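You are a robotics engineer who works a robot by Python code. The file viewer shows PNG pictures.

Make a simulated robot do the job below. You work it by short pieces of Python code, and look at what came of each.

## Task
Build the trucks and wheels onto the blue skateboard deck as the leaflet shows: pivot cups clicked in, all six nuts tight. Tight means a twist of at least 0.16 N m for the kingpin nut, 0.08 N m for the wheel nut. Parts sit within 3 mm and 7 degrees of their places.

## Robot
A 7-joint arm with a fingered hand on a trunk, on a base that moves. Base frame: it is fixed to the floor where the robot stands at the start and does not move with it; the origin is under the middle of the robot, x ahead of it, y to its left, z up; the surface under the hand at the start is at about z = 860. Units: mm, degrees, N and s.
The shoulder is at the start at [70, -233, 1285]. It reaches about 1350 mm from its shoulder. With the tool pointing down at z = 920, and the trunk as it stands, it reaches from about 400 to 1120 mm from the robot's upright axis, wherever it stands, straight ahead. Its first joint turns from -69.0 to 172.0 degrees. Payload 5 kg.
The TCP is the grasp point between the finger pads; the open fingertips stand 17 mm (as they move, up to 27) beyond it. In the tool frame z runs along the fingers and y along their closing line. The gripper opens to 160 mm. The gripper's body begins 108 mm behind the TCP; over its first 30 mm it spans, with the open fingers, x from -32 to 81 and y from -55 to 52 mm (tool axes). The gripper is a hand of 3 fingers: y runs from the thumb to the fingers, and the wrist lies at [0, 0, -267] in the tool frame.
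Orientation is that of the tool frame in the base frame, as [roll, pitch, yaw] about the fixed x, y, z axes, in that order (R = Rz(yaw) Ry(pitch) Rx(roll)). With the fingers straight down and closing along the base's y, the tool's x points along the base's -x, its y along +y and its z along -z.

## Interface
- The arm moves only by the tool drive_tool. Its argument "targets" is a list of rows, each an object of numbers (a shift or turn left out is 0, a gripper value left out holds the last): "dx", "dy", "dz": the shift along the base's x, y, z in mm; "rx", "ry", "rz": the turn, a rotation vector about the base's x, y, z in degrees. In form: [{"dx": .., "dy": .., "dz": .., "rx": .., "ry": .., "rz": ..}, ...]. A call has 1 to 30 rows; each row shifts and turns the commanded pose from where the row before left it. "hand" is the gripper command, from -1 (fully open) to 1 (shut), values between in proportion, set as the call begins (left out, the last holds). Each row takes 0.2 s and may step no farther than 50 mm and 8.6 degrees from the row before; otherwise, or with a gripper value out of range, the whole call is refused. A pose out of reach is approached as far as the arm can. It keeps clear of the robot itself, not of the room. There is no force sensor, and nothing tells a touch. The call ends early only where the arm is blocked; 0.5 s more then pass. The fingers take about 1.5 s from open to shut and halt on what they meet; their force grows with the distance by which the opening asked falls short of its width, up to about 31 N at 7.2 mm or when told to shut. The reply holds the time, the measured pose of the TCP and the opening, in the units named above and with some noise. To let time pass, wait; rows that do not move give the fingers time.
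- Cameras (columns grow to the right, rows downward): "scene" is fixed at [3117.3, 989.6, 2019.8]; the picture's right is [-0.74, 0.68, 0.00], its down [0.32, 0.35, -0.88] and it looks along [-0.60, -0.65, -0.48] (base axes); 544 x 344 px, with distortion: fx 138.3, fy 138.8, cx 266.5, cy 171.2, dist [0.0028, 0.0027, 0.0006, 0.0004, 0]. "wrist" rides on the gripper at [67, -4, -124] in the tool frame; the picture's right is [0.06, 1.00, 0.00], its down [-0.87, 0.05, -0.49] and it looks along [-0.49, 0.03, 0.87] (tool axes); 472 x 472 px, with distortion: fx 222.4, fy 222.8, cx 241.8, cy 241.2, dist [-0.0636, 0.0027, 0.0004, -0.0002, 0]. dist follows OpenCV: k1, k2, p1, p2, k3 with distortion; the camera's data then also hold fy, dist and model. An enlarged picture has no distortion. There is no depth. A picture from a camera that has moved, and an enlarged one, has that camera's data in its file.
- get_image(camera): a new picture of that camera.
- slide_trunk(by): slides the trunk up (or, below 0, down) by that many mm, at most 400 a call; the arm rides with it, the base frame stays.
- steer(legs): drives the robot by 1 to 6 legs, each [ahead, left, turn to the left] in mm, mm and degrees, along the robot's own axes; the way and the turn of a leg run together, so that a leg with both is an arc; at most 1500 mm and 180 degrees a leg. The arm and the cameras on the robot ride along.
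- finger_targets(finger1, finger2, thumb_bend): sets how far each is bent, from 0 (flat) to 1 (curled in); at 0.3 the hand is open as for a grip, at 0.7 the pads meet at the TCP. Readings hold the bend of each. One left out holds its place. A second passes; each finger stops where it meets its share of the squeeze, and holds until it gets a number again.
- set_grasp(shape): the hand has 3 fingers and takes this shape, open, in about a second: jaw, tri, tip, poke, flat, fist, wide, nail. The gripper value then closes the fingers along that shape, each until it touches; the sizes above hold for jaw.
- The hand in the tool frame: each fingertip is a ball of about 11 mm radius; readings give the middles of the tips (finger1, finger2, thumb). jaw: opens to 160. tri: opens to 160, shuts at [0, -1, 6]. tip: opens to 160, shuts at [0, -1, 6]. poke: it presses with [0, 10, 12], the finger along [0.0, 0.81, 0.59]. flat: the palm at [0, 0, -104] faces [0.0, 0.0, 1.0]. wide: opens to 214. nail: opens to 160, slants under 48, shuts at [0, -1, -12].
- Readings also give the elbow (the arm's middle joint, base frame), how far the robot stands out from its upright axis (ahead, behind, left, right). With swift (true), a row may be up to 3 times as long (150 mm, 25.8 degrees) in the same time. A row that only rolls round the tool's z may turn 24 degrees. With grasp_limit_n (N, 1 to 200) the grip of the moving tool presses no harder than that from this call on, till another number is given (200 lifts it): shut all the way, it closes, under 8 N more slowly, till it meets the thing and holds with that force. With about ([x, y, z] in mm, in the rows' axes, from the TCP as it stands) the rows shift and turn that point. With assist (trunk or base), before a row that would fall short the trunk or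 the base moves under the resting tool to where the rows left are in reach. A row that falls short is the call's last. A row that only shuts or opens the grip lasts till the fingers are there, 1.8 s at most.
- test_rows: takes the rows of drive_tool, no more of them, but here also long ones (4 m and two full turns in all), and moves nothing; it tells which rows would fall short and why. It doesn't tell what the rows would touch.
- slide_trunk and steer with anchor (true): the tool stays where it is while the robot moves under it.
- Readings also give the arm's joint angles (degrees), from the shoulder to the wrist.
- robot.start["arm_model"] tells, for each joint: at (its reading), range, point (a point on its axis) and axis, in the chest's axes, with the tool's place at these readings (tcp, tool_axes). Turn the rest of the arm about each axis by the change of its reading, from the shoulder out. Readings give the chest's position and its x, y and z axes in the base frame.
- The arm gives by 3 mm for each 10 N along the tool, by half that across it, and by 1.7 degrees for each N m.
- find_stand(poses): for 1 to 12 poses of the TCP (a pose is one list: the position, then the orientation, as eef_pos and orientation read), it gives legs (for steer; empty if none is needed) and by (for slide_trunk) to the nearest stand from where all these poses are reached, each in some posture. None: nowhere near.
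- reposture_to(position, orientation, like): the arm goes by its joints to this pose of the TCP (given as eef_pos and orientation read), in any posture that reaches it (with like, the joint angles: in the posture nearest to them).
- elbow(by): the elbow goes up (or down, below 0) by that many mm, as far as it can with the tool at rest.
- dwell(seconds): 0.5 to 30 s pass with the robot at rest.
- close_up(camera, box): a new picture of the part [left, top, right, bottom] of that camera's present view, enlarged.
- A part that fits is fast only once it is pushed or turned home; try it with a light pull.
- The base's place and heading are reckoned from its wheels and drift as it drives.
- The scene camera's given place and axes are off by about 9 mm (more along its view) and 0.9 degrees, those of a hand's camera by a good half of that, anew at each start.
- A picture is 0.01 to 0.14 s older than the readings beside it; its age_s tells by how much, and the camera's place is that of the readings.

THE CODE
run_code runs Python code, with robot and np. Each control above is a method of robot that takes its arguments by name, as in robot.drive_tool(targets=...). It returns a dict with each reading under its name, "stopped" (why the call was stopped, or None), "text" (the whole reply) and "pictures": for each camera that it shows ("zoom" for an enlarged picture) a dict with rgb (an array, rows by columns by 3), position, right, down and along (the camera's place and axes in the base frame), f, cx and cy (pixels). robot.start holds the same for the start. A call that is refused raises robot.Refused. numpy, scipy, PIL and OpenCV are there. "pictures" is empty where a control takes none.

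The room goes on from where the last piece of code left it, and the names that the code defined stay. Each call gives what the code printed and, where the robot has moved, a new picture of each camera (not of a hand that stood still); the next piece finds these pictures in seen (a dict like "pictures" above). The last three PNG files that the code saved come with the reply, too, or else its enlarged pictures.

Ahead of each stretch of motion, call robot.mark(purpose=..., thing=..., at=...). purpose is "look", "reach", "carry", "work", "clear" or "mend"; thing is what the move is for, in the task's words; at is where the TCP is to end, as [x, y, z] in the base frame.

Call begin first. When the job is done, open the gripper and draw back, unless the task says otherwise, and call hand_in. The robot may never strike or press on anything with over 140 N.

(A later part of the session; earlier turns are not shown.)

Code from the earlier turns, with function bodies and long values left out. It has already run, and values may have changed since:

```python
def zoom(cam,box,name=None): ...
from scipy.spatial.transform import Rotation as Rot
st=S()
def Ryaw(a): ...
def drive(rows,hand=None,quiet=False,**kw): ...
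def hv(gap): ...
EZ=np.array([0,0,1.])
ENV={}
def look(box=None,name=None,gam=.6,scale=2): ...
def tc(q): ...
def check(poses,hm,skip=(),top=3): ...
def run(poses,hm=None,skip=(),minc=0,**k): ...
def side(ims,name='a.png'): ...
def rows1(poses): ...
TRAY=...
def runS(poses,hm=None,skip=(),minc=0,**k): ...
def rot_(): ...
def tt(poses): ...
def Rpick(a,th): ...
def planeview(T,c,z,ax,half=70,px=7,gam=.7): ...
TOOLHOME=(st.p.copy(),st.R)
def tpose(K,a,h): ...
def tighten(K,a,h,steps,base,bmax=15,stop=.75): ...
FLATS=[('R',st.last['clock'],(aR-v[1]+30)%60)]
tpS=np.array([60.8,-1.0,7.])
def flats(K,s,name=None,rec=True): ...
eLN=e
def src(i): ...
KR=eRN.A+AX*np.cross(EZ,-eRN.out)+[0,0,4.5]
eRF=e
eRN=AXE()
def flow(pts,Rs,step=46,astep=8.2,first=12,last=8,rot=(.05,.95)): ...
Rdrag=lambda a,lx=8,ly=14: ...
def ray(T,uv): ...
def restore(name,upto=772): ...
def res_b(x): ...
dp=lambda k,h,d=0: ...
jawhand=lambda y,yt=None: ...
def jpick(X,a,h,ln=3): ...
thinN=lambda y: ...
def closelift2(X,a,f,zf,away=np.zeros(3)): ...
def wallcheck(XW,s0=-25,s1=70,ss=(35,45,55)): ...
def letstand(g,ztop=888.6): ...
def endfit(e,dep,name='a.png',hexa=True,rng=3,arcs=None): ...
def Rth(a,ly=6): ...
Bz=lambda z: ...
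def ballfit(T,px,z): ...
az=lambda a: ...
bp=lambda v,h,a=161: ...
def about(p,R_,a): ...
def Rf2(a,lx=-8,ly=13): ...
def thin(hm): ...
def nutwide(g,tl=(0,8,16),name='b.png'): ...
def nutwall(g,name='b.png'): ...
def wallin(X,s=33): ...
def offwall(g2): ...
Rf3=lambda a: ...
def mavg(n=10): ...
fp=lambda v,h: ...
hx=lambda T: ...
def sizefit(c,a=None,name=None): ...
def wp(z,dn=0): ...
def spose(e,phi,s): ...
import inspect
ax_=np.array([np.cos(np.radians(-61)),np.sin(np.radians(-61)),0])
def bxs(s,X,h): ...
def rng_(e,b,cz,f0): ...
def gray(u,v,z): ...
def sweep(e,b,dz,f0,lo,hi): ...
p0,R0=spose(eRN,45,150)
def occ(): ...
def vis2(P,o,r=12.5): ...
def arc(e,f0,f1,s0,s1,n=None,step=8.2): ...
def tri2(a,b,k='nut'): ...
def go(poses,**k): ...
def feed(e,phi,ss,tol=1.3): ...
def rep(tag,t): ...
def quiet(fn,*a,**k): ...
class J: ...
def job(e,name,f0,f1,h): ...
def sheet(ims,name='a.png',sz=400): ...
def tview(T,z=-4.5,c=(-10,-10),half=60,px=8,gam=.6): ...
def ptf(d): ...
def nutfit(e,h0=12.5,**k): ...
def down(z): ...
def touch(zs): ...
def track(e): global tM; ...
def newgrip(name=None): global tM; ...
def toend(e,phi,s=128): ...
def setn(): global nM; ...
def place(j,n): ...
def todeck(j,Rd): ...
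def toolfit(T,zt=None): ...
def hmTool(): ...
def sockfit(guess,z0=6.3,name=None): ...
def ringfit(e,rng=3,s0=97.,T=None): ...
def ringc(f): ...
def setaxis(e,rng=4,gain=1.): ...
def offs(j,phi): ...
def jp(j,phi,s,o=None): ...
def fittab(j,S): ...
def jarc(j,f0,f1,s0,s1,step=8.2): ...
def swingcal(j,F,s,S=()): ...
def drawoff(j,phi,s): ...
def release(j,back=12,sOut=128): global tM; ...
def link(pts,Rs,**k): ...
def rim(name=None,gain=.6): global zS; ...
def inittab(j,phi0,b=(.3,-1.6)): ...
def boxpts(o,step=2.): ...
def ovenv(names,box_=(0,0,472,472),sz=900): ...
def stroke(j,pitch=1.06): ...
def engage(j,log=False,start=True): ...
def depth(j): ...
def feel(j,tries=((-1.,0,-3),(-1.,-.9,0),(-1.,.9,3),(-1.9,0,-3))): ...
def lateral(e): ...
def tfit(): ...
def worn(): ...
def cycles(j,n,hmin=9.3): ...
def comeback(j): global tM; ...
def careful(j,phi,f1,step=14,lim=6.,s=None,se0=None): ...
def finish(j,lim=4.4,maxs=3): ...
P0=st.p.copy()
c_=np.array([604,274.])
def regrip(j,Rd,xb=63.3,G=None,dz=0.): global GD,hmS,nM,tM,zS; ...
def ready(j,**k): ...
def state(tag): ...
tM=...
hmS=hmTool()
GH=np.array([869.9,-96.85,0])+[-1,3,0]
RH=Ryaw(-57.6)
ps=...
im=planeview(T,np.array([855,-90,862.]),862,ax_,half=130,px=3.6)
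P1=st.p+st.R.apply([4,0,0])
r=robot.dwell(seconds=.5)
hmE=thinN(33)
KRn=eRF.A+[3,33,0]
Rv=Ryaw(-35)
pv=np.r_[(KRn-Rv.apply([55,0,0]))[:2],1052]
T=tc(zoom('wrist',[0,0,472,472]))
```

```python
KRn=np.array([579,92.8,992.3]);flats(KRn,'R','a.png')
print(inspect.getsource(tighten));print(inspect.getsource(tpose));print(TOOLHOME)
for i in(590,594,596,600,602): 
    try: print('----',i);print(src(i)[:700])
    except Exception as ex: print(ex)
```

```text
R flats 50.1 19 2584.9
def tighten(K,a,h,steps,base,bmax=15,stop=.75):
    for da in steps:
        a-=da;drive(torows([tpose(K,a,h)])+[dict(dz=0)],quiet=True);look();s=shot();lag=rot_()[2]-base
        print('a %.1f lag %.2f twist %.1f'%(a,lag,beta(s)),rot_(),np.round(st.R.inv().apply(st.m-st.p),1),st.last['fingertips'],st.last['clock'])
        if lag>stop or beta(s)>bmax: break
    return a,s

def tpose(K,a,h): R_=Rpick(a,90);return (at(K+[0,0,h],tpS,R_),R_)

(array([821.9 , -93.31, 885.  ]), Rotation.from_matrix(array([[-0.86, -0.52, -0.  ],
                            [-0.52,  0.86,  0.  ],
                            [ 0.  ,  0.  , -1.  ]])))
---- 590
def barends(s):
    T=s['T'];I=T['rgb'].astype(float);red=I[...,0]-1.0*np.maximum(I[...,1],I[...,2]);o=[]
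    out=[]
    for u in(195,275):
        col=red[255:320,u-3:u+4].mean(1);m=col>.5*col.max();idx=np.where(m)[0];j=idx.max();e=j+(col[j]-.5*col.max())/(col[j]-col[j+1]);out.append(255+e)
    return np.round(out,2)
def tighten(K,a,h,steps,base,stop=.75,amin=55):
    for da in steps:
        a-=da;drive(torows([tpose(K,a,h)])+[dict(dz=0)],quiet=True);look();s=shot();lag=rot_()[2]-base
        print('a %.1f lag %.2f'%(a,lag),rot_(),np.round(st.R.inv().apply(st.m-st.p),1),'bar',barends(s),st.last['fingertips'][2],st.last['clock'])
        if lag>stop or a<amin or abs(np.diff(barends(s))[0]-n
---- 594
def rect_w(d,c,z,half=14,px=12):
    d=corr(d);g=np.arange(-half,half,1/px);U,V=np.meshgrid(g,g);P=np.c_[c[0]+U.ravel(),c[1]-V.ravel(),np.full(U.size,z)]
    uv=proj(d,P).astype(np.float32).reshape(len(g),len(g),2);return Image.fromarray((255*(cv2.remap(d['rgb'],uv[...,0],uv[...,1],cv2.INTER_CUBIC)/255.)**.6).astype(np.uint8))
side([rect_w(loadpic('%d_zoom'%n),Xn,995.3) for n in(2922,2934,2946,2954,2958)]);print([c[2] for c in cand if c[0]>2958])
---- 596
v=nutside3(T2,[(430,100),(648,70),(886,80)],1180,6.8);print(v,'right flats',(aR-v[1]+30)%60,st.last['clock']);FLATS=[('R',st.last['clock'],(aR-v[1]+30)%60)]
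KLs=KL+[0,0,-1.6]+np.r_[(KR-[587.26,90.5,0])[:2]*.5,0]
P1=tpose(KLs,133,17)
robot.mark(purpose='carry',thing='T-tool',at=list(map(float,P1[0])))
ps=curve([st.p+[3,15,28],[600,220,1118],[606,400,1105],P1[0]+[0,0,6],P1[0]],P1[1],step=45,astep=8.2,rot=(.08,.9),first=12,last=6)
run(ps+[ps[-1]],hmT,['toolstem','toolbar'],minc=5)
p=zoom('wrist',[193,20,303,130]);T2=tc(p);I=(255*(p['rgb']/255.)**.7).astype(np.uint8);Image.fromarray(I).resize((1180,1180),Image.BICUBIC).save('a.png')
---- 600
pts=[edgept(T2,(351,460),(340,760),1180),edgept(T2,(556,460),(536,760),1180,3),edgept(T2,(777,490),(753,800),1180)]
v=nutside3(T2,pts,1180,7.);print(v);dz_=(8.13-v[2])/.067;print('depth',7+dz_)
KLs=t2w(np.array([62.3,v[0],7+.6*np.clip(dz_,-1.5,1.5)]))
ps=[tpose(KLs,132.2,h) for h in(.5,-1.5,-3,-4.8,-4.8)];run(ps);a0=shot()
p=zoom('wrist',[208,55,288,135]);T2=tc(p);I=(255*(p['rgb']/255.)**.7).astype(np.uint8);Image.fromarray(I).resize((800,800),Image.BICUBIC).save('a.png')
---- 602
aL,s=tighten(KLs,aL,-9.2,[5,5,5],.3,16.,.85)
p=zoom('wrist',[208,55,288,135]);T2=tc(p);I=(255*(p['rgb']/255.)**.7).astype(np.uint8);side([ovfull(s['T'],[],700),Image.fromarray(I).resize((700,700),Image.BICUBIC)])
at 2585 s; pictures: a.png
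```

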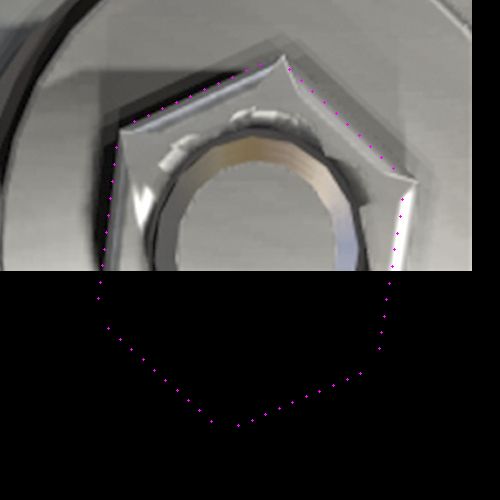

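```python
for p_,R_,r in st.log:
    if 1418<r['clock']<1472:
        Rm=Rot.from_euler('xyz',r['orientation'],degrees=True);zt=R_.apply([0,0,1.]);print(r['clock'],p_.round(0),'a %.1f'%np.degrees(np.arctan2(zt[1],zt[0])),'lag %.2f'%(Rm*R_.inv()).as_rotvec(degrees=True)[2],r['finger_gap'])
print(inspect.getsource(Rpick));print(tpS,np.degrees(np.arctan2(ENV['plateR'][2][1,0],ENV['plateR'][2][0,0])))
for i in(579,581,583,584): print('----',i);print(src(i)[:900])
```

```text
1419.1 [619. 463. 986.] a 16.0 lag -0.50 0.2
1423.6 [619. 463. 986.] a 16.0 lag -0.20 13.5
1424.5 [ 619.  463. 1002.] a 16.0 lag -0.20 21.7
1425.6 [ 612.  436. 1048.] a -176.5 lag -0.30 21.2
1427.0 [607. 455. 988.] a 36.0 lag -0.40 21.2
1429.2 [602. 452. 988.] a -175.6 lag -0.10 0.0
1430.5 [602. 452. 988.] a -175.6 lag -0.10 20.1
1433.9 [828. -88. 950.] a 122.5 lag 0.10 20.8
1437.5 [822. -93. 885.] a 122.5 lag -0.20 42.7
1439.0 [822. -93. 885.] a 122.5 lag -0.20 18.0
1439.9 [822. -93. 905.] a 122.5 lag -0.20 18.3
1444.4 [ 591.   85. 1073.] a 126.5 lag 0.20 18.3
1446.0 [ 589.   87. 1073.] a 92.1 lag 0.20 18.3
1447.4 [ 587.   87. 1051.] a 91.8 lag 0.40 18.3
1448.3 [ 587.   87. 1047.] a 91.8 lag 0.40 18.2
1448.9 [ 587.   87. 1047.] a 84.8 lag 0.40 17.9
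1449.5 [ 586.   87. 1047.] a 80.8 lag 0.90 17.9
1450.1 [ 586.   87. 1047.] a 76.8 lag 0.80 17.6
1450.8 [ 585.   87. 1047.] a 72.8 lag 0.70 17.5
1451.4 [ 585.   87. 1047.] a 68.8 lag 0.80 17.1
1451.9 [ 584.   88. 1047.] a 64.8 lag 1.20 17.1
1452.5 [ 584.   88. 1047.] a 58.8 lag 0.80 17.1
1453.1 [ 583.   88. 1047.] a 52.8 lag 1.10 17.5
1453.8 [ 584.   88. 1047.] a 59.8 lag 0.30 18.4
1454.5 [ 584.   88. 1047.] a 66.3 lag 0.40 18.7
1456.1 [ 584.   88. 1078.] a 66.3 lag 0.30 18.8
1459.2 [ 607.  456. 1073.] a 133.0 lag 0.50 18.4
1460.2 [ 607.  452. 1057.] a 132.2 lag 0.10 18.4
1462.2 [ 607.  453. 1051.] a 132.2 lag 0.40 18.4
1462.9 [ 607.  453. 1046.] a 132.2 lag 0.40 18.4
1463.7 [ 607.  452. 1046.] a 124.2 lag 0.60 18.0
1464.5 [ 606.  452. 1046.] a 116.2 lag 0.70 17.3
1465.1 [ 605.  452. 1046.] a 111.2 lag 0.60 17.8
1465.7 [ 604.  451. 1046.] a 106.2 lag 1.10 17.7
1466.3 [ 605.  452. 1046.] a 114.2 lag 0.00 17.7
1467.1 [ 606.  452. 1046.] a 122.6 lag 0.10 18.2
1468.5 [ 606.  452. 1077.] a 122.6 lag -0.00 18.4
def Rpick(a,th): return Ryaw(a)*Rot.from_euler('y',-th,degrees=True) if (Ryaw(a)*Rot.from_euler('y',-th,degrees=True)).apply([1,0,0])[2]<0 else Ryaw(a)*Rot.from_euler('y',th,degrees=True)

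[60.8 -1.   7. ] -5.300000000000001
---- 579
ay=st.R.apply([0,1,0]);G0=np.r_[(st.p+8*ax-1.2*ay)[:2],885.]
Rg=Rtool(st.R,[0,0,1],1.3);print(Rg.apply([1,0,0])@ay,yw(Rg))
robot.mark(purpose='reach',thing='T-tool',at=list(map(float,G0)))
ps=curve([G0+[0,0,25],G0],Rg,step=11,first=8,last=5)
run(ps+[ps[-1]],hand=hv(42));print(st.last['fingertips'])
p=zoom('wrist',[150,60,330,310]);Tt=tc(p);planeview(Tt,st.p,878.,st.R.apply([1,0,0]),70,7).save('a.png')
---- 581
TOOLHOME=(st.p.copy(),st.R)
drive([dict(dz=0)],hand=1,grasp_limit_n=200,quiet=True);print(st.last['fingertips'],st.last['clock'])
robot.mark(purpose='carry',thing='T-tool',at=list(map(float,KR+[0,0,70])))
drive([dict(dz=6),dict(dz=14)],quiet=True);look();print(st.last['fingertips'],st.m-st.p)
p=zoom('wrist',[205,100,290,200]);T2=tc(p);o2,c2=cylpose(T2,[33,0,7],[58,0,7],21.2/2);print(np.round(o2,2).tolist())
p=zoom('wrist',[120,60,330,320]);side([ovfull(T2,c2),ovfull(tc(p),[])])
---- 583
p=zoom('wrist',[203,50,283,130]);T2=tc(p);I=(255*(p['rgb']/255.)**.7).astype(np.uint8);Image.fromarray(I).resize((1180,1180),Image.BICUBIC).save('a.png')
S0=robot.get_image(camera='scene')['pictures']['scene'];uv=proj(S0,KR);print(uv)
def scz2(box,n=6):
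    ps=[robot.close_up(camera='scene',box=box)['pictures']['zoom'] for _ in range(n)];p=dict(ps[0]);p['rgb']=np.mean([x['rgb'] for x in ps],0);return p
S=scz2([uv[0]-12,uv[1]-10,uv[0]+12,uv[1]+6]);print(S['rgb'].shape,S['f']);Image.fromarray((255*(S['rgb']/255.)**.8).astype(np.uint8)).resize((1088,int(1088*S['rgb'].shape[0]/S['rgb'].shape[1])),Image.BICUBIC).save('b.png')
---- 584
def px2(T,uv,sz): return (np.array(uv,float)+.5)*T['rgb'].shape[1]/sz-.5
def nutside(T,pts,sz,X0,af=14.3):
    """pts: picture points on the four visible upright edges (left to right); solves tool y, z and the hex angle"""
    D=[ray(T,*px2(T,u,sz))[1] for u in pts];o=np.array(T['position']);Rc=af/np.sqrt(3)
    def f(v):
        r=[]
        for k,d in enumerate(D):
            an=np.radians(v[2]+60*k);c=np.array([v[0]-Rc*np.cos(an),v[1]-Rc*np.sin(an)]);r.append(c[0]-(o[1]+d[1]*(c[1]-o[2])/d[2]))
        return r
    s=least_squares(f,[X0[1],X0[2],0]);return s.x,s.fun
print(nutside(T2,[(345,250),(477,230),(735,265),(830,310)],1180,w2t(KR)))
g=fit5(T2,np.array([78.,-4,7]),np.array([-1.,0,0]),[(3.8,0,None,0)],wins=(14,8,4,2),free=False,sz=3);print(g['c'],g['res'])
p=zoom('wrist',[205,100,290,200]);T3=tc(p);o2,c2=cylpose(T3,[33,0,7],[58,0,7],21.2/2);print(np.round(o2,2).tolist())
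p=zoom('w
at 2585 s; pictures: none, as the robot has not moved
```

```python
tM_keep=tM.copy();tM=np.array([0,300.,0])
def topnut(e,name,rng=8):
    setaxis(e,rng=rng,gain=.5);setaxis(e,rng=3,gain=.5);n=nutfit(e,h0=9,hr=1.5,name=None,tip=True);d=st.R.inv().apply(e.out);up=np.array([0,0,-1.]);up-=d*(up@d);U=st.R.apply(up/np.linalg.norm(up));W=EZ-e.out*(e.out@EZ);W/=np.linalg.norm(W)
    f=(n['psi']+np.degrees(np.arctan2(np.cross(W,U)@-e.out,W@U)))%60;print(name,'flats %.1f'%f,'t',st.last['clock']);return n['im']
eRN.out=-eRF.out.copy();eRN.A=eRF.A.copy();Rv=Ryaw(-7)
robot.mark(purpose='look',thing='near wheel nuts',at=[480,78,1055.])
run(flow([(480,76,1055)],[Rv],step=45),hmE,minc=15);ims=[topnut(eRN,'RN (was 36.7)')]
eLN.out=np.array([-1,.09,-.03]);eLN.out/=np.linalg.norm(eLN.out);eLN.A=np.array([620,490,990.])
run(flow([(500,290,1065),(520,500,1058)],[Rv],step=48),hmE,minc=15)
T=tc(zoom('wrist',[0,0,472,472]));planeview(T,np.array([600,480,990.]),990,[1,0,0],half=130,px=3.6).save('b.png')
try: ims.append(topnut(eLN,'LN (was 42.6)',rng=14))
except Exception as ex: print(ex)
side(ims,'a.png');print(eLN.A,eLN.out)
```

```text
clear [(39.4, 'wheelRF', 'nail', 0), (43.7, 'wheelRN', 'nail', 3), (56.4, 'kingR', 'nail', 1)] 6
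t 2586.6 cmd [ 480.   76. 1055.] meas-cmd [ 6.29 -2.42  5.26] rot [ 0.96 -1.03 -1.09] gap 39.4 q [99, 66, -115, 134, -74, -9, 74] 
axis [-0.98  0.16 -0.06] -> [-0.98  0.16 -0.06] ring moved [ 1.  -0.8 -8.3] res 0.48
axis [-0.98  0.16 -0.06] -> [-0.98  0.16 -0.06] ring moved [-0.4  0.3  1.7] res 0.60
ring res 0.64 | nut face 8.69 over ring, dy -0.50, psi -14.4, score 0.094 tip 16.25 | gap -4.31 off y,z [-300.69   83.8 ]
RN (was 36.7) flats 45.6 t 2586.6
clear [(42.6, 'wheelRN', 'th2', 0), (44.9, 'wheelLN', 'nail', 10), (62.6, 'haxleR', 'th2', 0)] 12
t 2589.5 cmd [ 520.  500. 1058.] meas-cmd [ 7.51 -3.46  7.54] rot [ 0.88 -0.76 -1.16] gap 39.4 q [97, 14, -109, 120, -71, -4, 113] 
axis [-1.    0.09 -0.03] -> [-1.    0.08 -0.03] ring moved [ 7.6 -1.3 -1.4] res 0.28
axis [-1.    0.08 -0.03] -> [-1.    0.08 -0.03] ring moved [0.  0.  0.1] res 0.21
ring res 0.38 | nut face 9.00 over ring, dy 0.19, psi -17.6, score 0.072 tip 14.4 | gap 1.53 off y,z [-301.8    72.86]
LN (was 42.6) flats 42.4 t 2589.5
[627.69 489.91 988.33] [-1.    0.08 -0.03]
at 2589 s; pictures: scene, wrist, b.png, a.png
```

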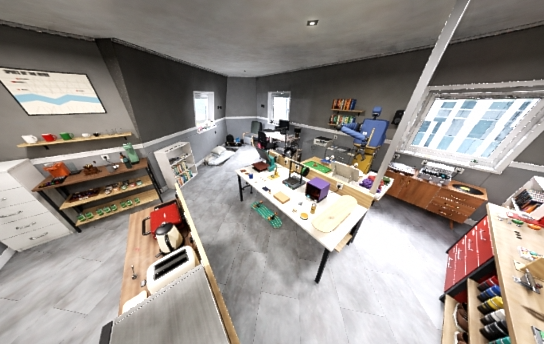

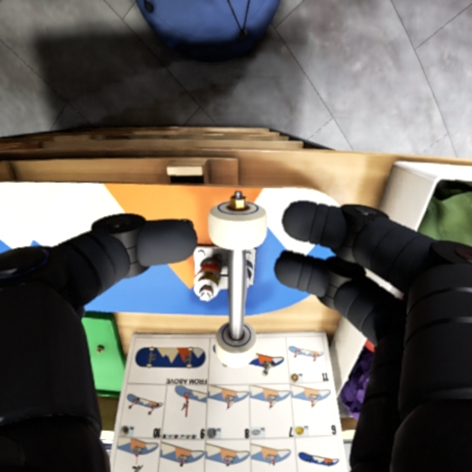

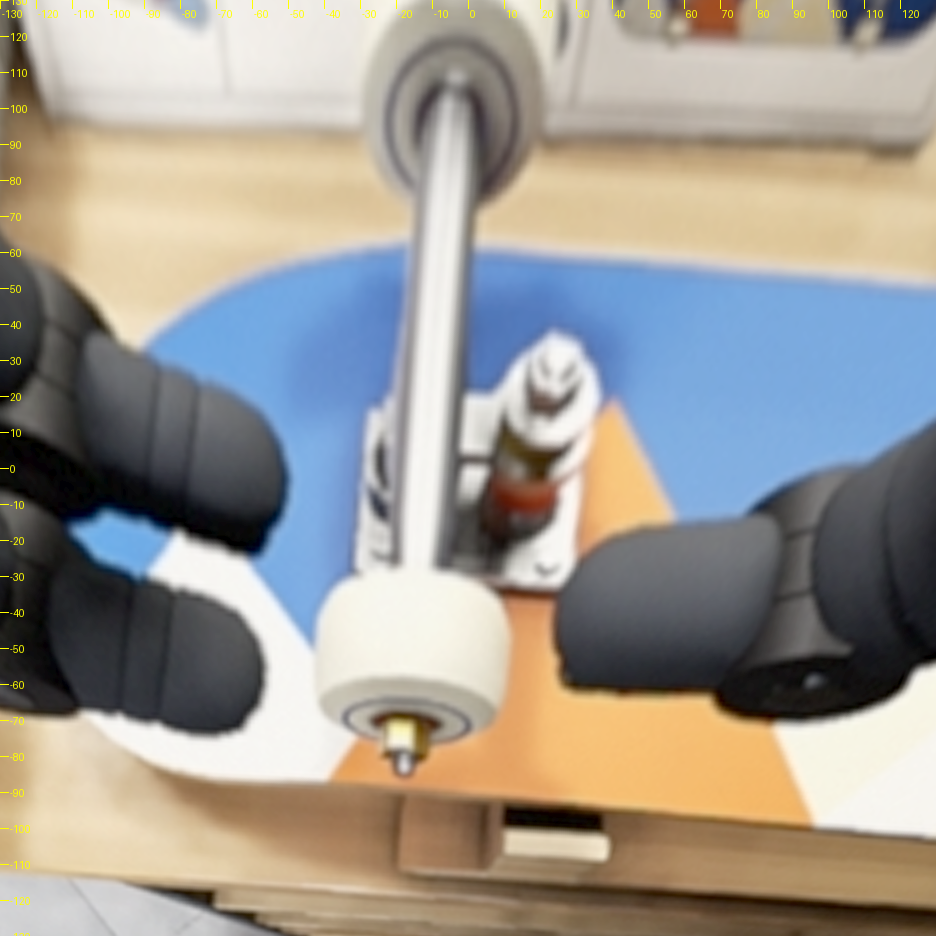

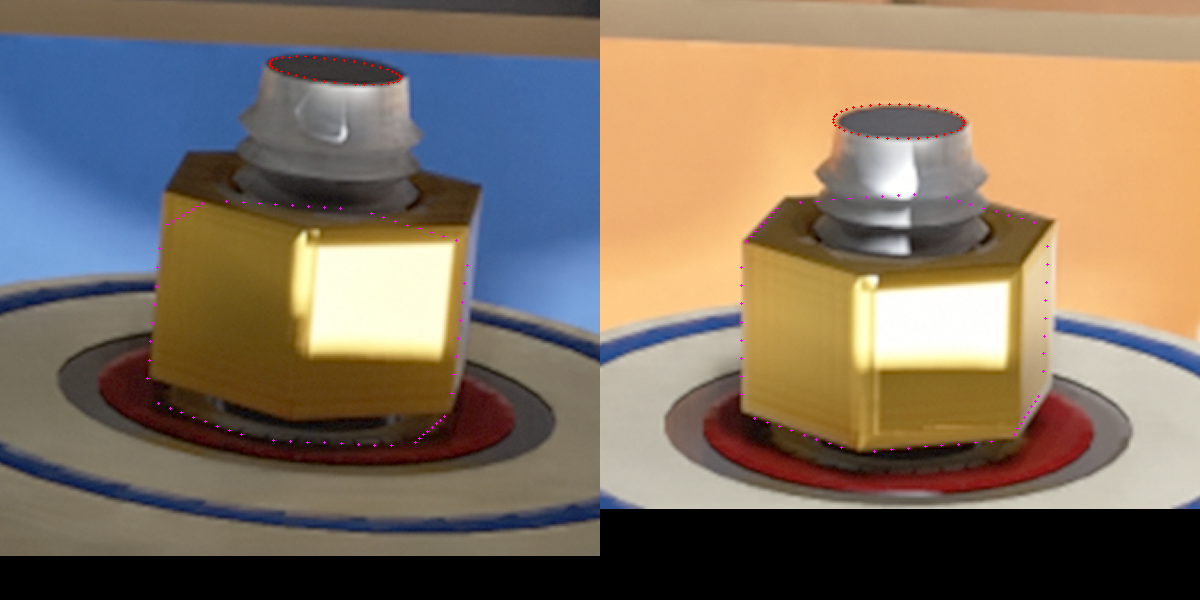

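```python
KLn=np.array([625,456.5,996.]);Rv=Ryaw(-6);pv=np.r_[(KLn-Rv.apply([55,0,0]))[:2],1056]
robot.mark(purpose='look',thing='left truck',at=[float(x) for x in pv])
run(flow([(600,478,1062),pv],[Rv],step=45),hmE,minc=15)
T=tc(zoom('wrist',[140,30,340,230]));im1=planeview(T,np.r_[KLn[:2],993.5],993.5,[1,0,0],half=45,px=8)
try: flats(KLn,'L')
except Exception as ex: print(ex)
T=tc(zoom('wrist',[0,0,472,472]));im2=planeview(T,np.r_[KLn[:2],988],988,[1,0,0],half=120,px=3);side([im1,im2],'a.png')
robot.mark(purpose='mend',thing='deck',at=[750,320,925.])
run(flow([(740,380,1052),(768,320,1000)],[Rv],step=45),hmE,minc=15)
T=tc(zoom('wrist',[0,0,472,472]));planeview(T,np.array([730,330,936.]),936,[1,0,0],half=130,px=4).save('b.png')
planeview(T,np.array([790,270,877.]),877,[1,0,0],half=130,px=4).save('c.png')
```

```text
clear [(42.0, 'wheelLF', 'nail', 6), (48.1, 'wheelLN', 'nail', 0), (56.5, 'hbodyL', 'nail', 6)] 7
t 2591.3 cmd [ 679.7   450.75 1056.  ] meas-cmd [ 7.06 -5.48  5.32] rot [ 0.8  -0.56 -1.22] gap 39.4 q [98, 19, -111, 103, -69, 2, 91] 
L flats 38.7 36 2591.3
clear [(42.2, 'wheelLF', 'f22', 0), (57.5, 'hbodyL', 'nail', 0), (58.1, 'hmidL', 'f12', 0)] 7
t 2593.2 cmd [ 768.  320. 1000.] meas-cmd [ 6.04 -3.51  6.76] rot [ 0.72 -0.51 -1.14] gap 39.4 q [96, 26, -117, 93, -65, 3, 74]
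at 2593 s; pictures: scene, wrist, a.png, b.png, c.png
```

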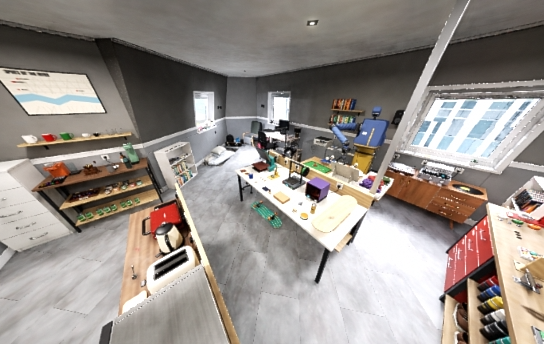

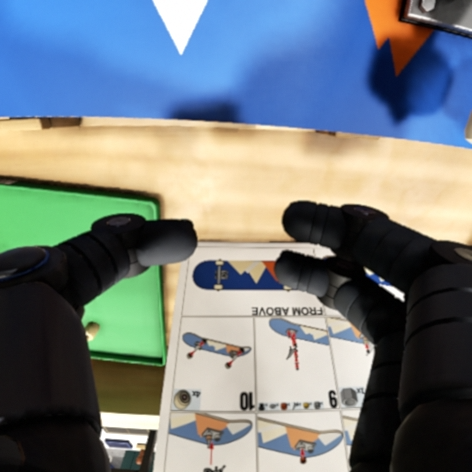

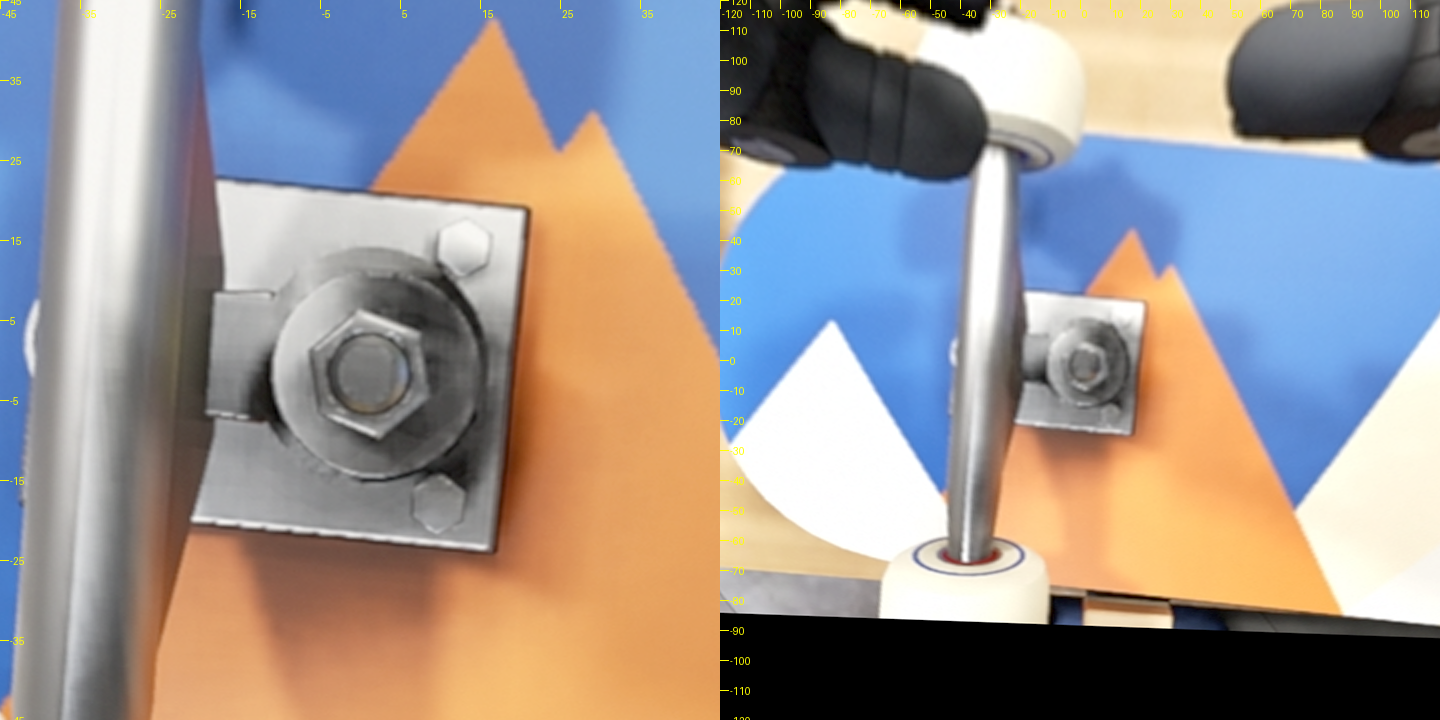

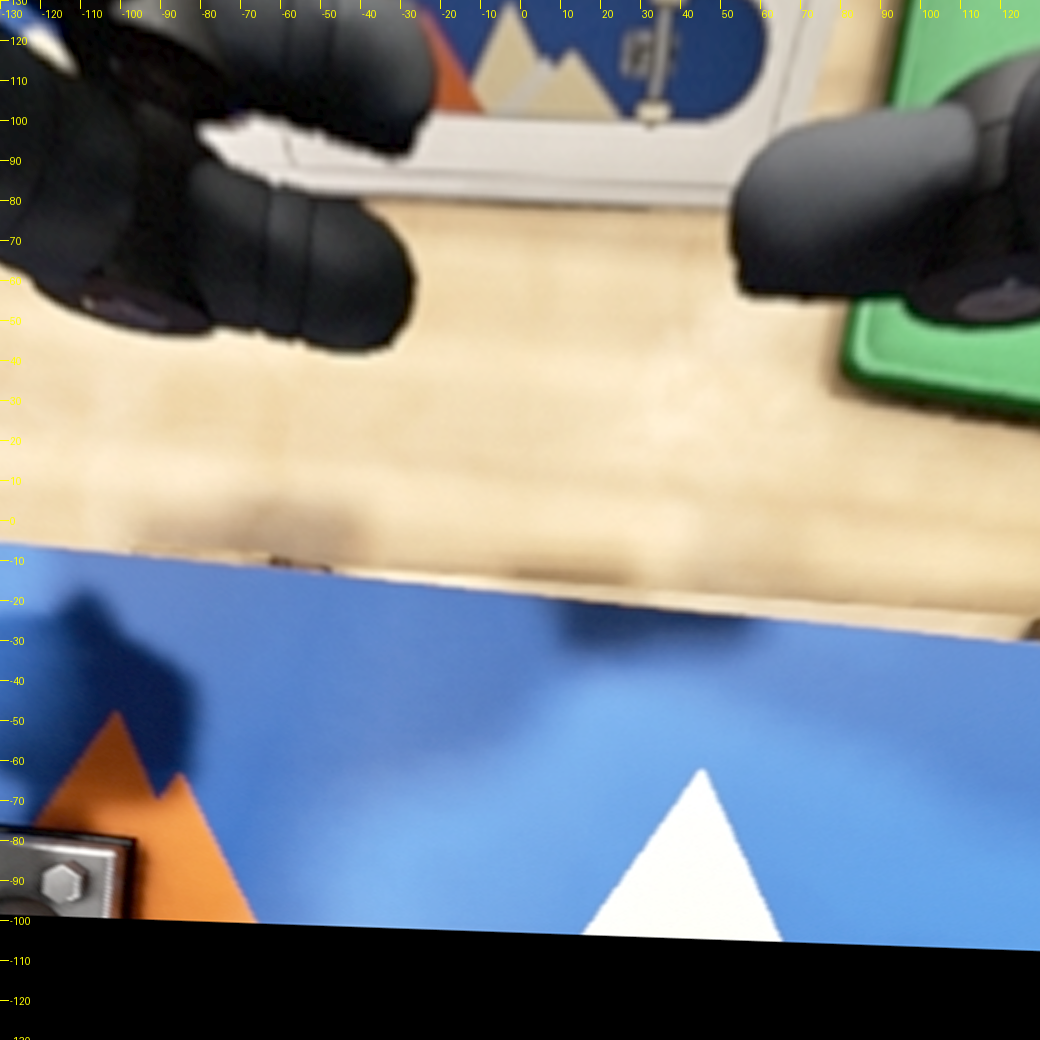

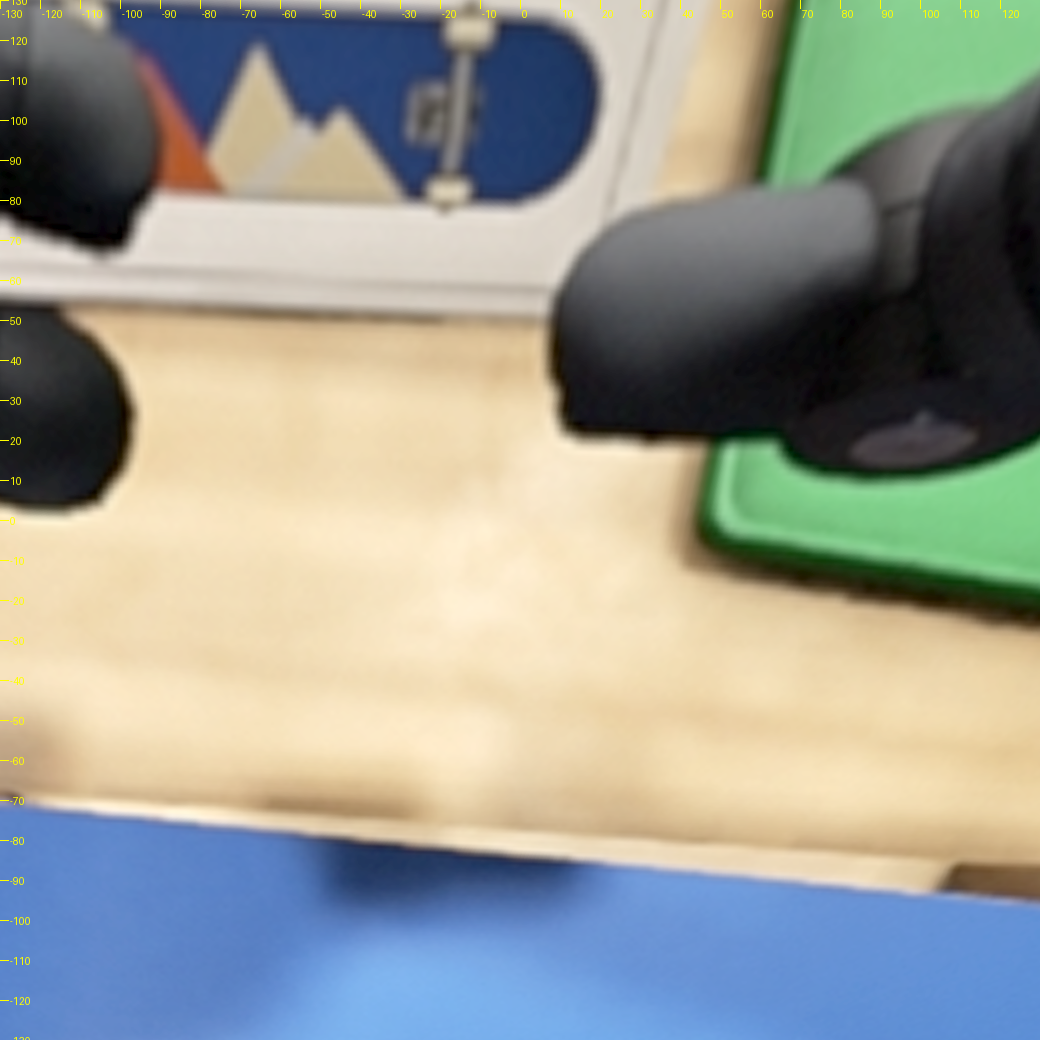

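```python
Rv=Ryaw(-4);robot.mark(purpose='mend',thing='deck',at=[728,305,917.])
run(flow([(760,310,960),(751,305,917)],[Rv],step=30),hmE,minc=1)
def edge_(name=None):
    T=tc(zoom('wrist',[0,0,472,300]));return planeview(T,np.array([700,320,930.]),930,[1,0,0],half=110,px=3)
ims=[]
for x in(742,735,729):
    go([((st.p*.5+np.array([x,305,917])*.5),Rv),(np.array([x,305,917.]),Rv)]);print(x,(st.m-st.p).round(1),rot_())
    if x<740: ims.append(edge_())
go([(np.array([735,305,920.]),Rv),(np.array([745,303,945.]),Rv),(np.array([760,298,975.]),Rv)]);side(ims,'a.png')
T=tc(zoom('wrist',[0,0,472,472]));planeview(T,np.array([730,300,932.]),932,[1,0,0],half=150,px=3.4).save('b.png')
```

```text
clear [(11.2, 'deck', 'f11', 4), (20.4, 'brackL', 'f11', 4), (51.2, 'cradle', 'nail', 4)] 5
t 2594.5 cmd [751. 305. 917.] meas-cmd [ 7.47 -5.24  5.53] rot [ 1.12 -0.46 -1.17] gap 39.4 q [89, 27, -119, 91, -60, -2, 70] 
742 [ 6.2 -3.8  6.5] [ 1.16 -0.51 -1.18]
735 [ 6.9 -3.4  7.1] [ 1.17 -0.56 -1.26]
729 [ 9.7 -2.7  7.2] [ 1.24 -0.53 -1.59]
at 2598 s; pictures: scene, wrist, a.png, b.png
```

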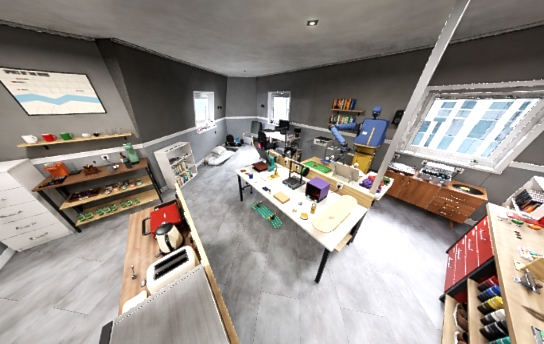

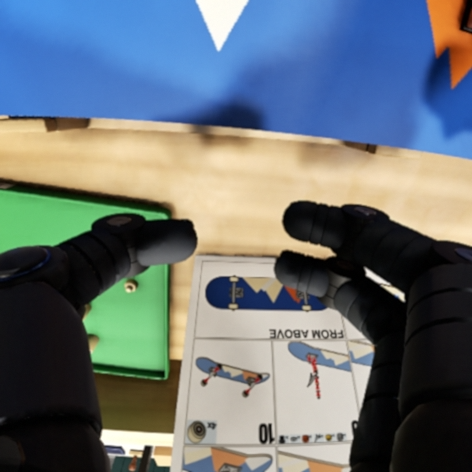

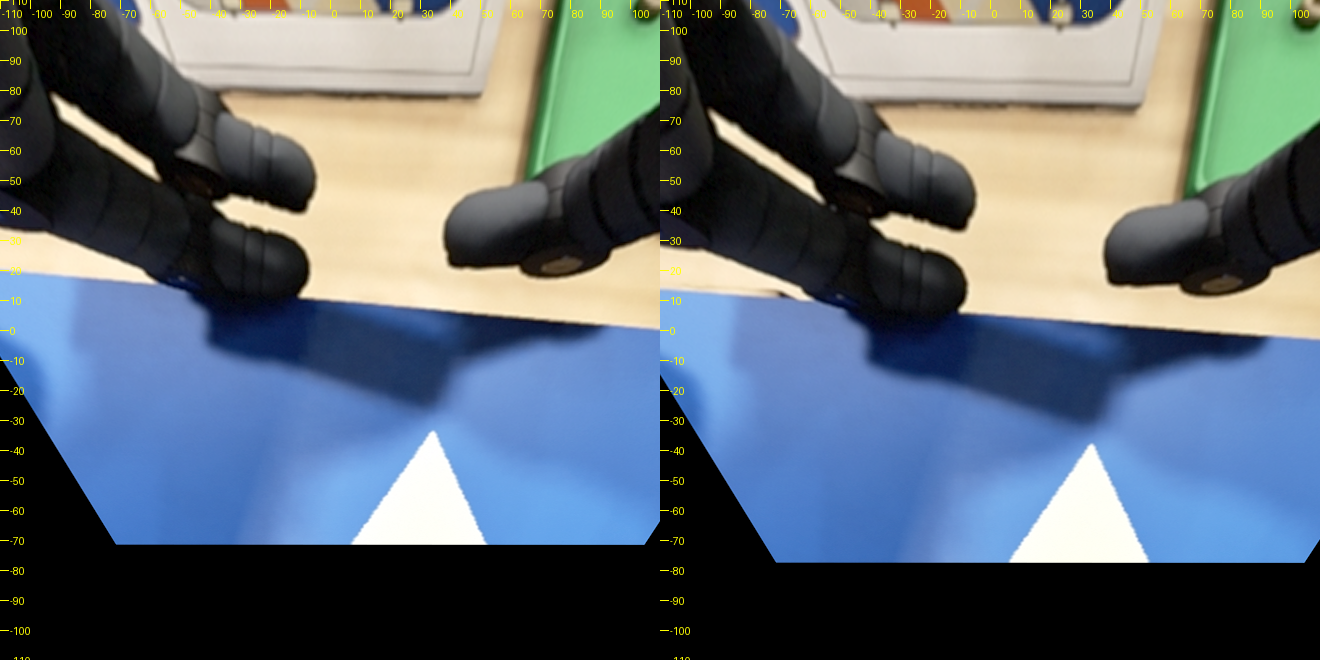

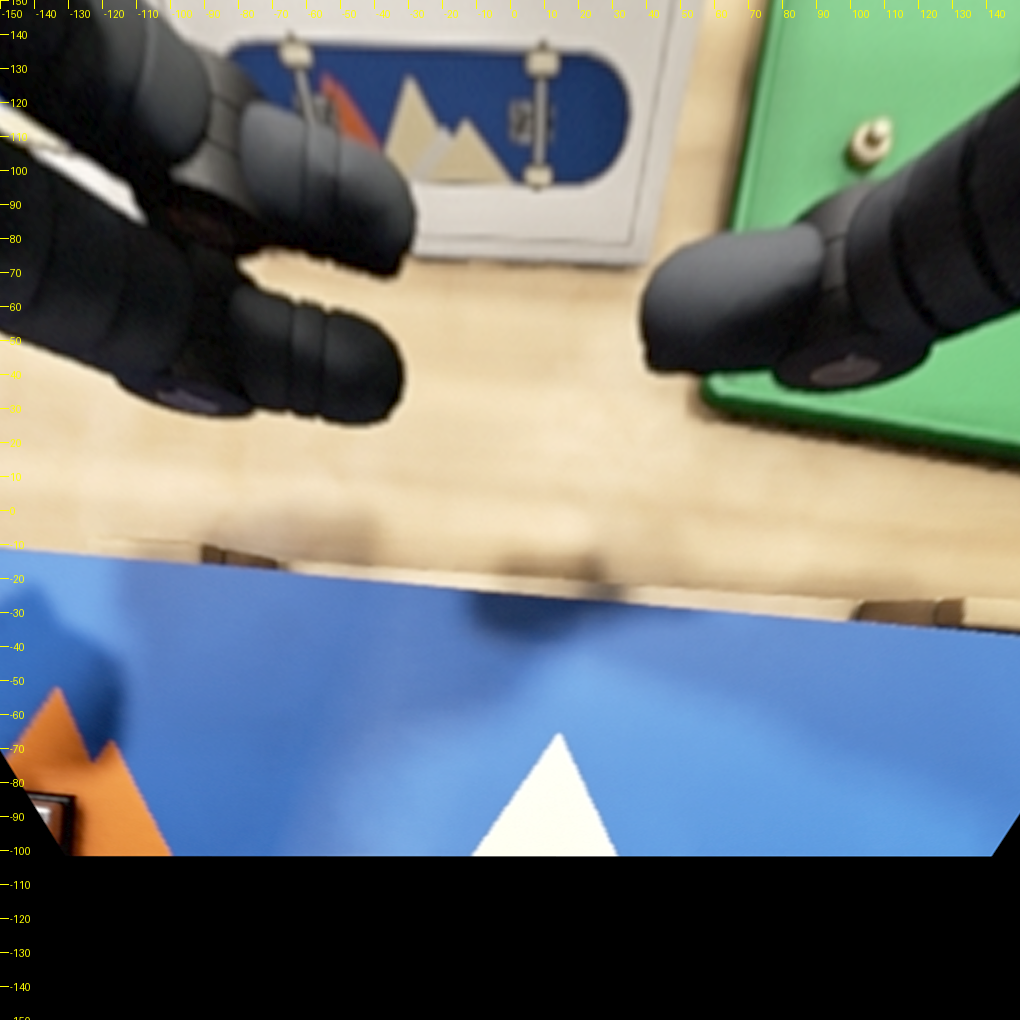

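```python
run(flow([(750,303,940),(743,305,917)],[Rv],step=30))
for x in(731,726,721):
    go([((st.p*.5+np.array([x,305,917])*.5),Rv),(np.array([x,305,917.]),Rv)]);print(x,(st.m-st.p).round(1),rot_())
    if (st.m-st.p)[0]>13: break
go([(np.array([729,305,920.]),Rv),(np.array([742,303,945.]),Rv),(np.array([765,290,970.]),Rv)])
T=tc(zoom('wrist',[0,0,472,472]));planeview(T,np.array([730,300,932.]),932,[1,0,0],half=150,px=3.4).save('b.png')
planeview(T,np.array([790,240,877.]),877,[1,0,0],half=90,px=5).save('a.png')
```

```text
t 2599.1 cmd [743. 305. 917.] meas-cmd [ 6.61 -4.3   7.3 ] rot [ 1.13 -0.43 -1.15] gap 40.9 q [90, 27, -118, 93, -60, -2, 70] 
731 [ 8.6 -3.4  6.5] [ 1.07 -0.4  -1.32]
726 [ 7.6 -1.8  6.1] [ 1.21 -0.54 -1.4 ]
721 [10.  -3.9  7.7] [ 1.22 -0.57 -1.62]
at 2603 s; pictures: scene, wrist, b.png, a.png
```

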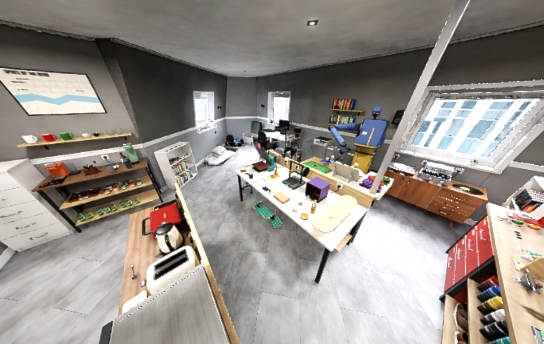

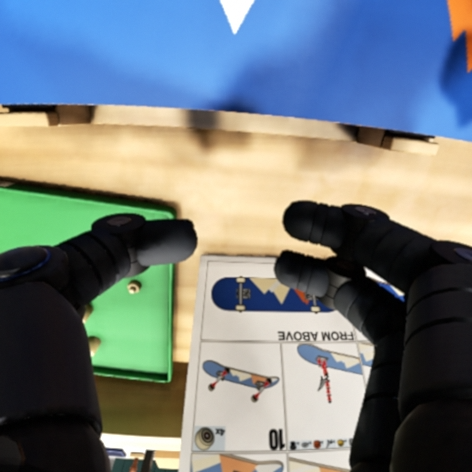

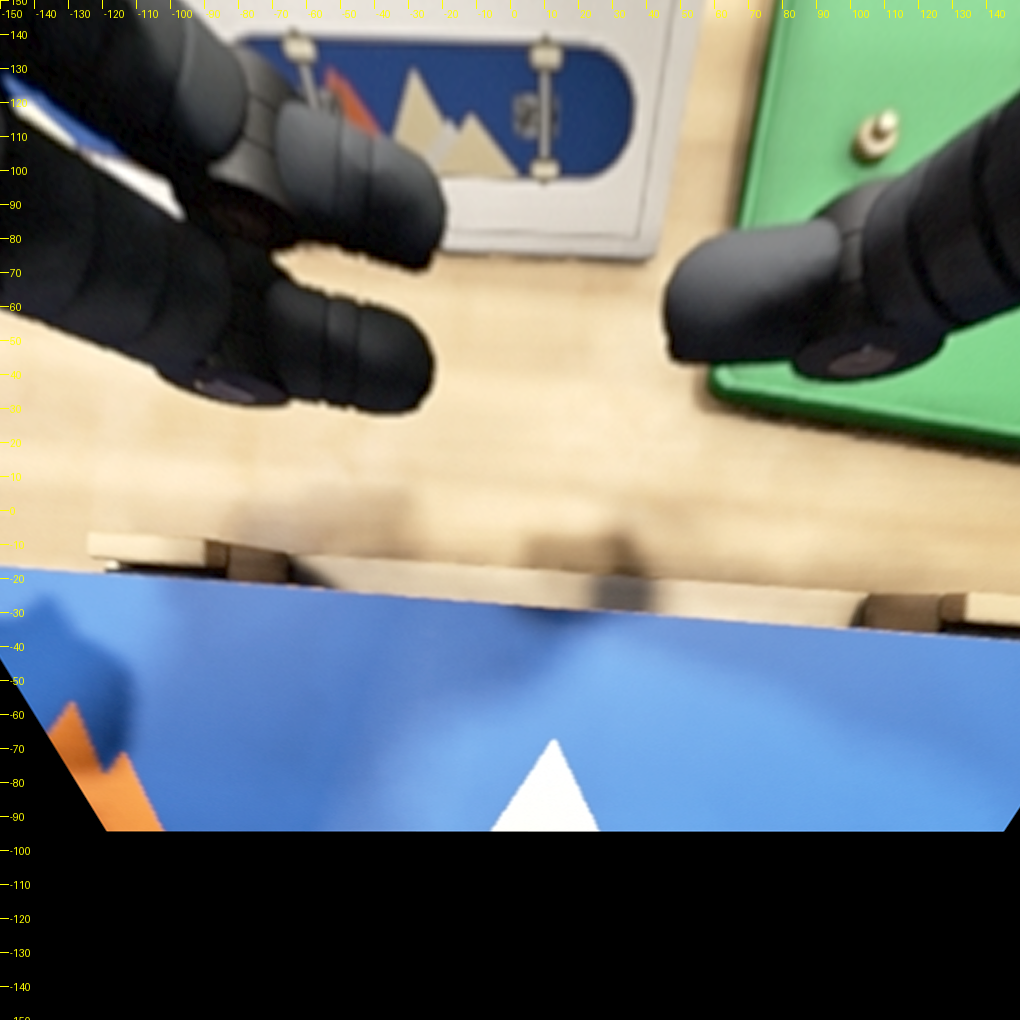

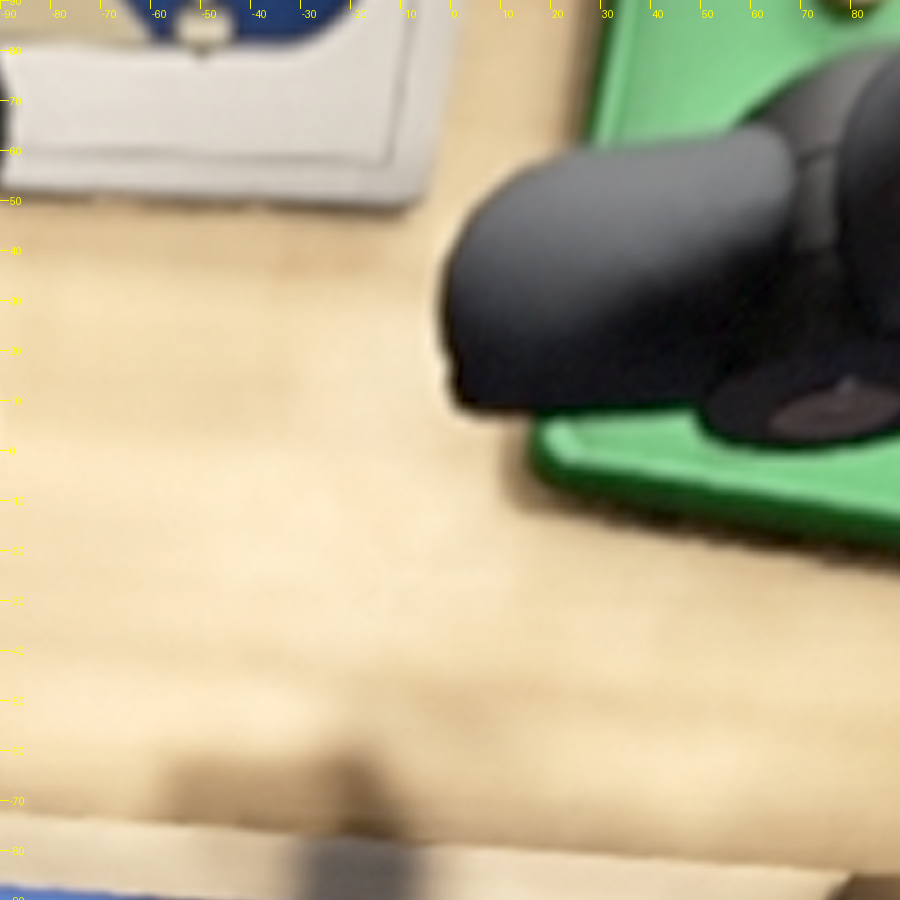

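```python
Rv=Ryaw(-8.4);PT=np.array([805,218.5,863.]);robot.mark(purpose='mend',thing='tray',at=[755,224,863.])
run(flow([(798,228,925),PT+[0,0,25],PT],[Rv],step=32,last=5),hand=hv(30));print(st.last['fingertips'])
T=tc(zoom('wrist',[100,100,400,400]));im1=planeview(T,PT,877,[1,0,0],half=60,px=5)
drive([{}],hand=1,grasp_limit_n=18,quiet=True);r=robot.dwell(seconds=.5);st.last=r;print(r['finger_gap'],r['fingertips'])
assert .5<r['finger_gap']<9
c_=np.array([723,-309,863.]);P0,R0=st.p.copy(),st.R;ps=[]
for k in(.04,.13,.27,.43,.6,.76,.89,.97,1): Qz=Rot.from_euler('z',5.4*k,degrees=True);ps.append((c_+Qz.apply(P0-c_),Qz*R0))
run(ps);print(st.last['fingertips'])
robot.mark(purpose='clear',thing='tray',at=[790,150,1000.])
drive([{}],hand=hv(34),quiet=True);r=robot.dwell(seconds=.4);st.last=r
go([(st.p+[0,0,6],st.R),(st.p+[2,0,22],st.R),(st.p+[8,-8,52],st.R),(st.p+[18,-28,88],st.R),(st.p+[30,-58,118],st.R)])
T=tc(zoom('wrist',[0,0,472,472]));side([im1,planeview(T,np.array([800,130,877.]),877,[1,0,0],half=200,px=1.5)],'a.png')
```

```text
t 2604.5 cmd [805.  218.5 863. ] meas-cmd [ 7.29 -3.7   6.8 ] rot [ 1.14 -0.77 -0.97] gap 29.3 q [87, 29, -121, 81, -56, 2, 63] 
[[14.8, 24.6, -12.0], [-14.0, 24.3, -11.8], [-0.4, -26.5, -13.3]]
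0.3 [[15.4, 12.2, -12.5], [-14.7, 10.4, -12.2], [0.0, -10.9, -14.1]]
Traceback (most recent call last):
  File "code925", line 5, in <module>
    assert .5<r['finger_gap']<9
           ^^^^^^^^^^^^^^^^^^^^
AssertionError
at 2607 s; pictures: scene, wrist, 8704_zoom.png
```

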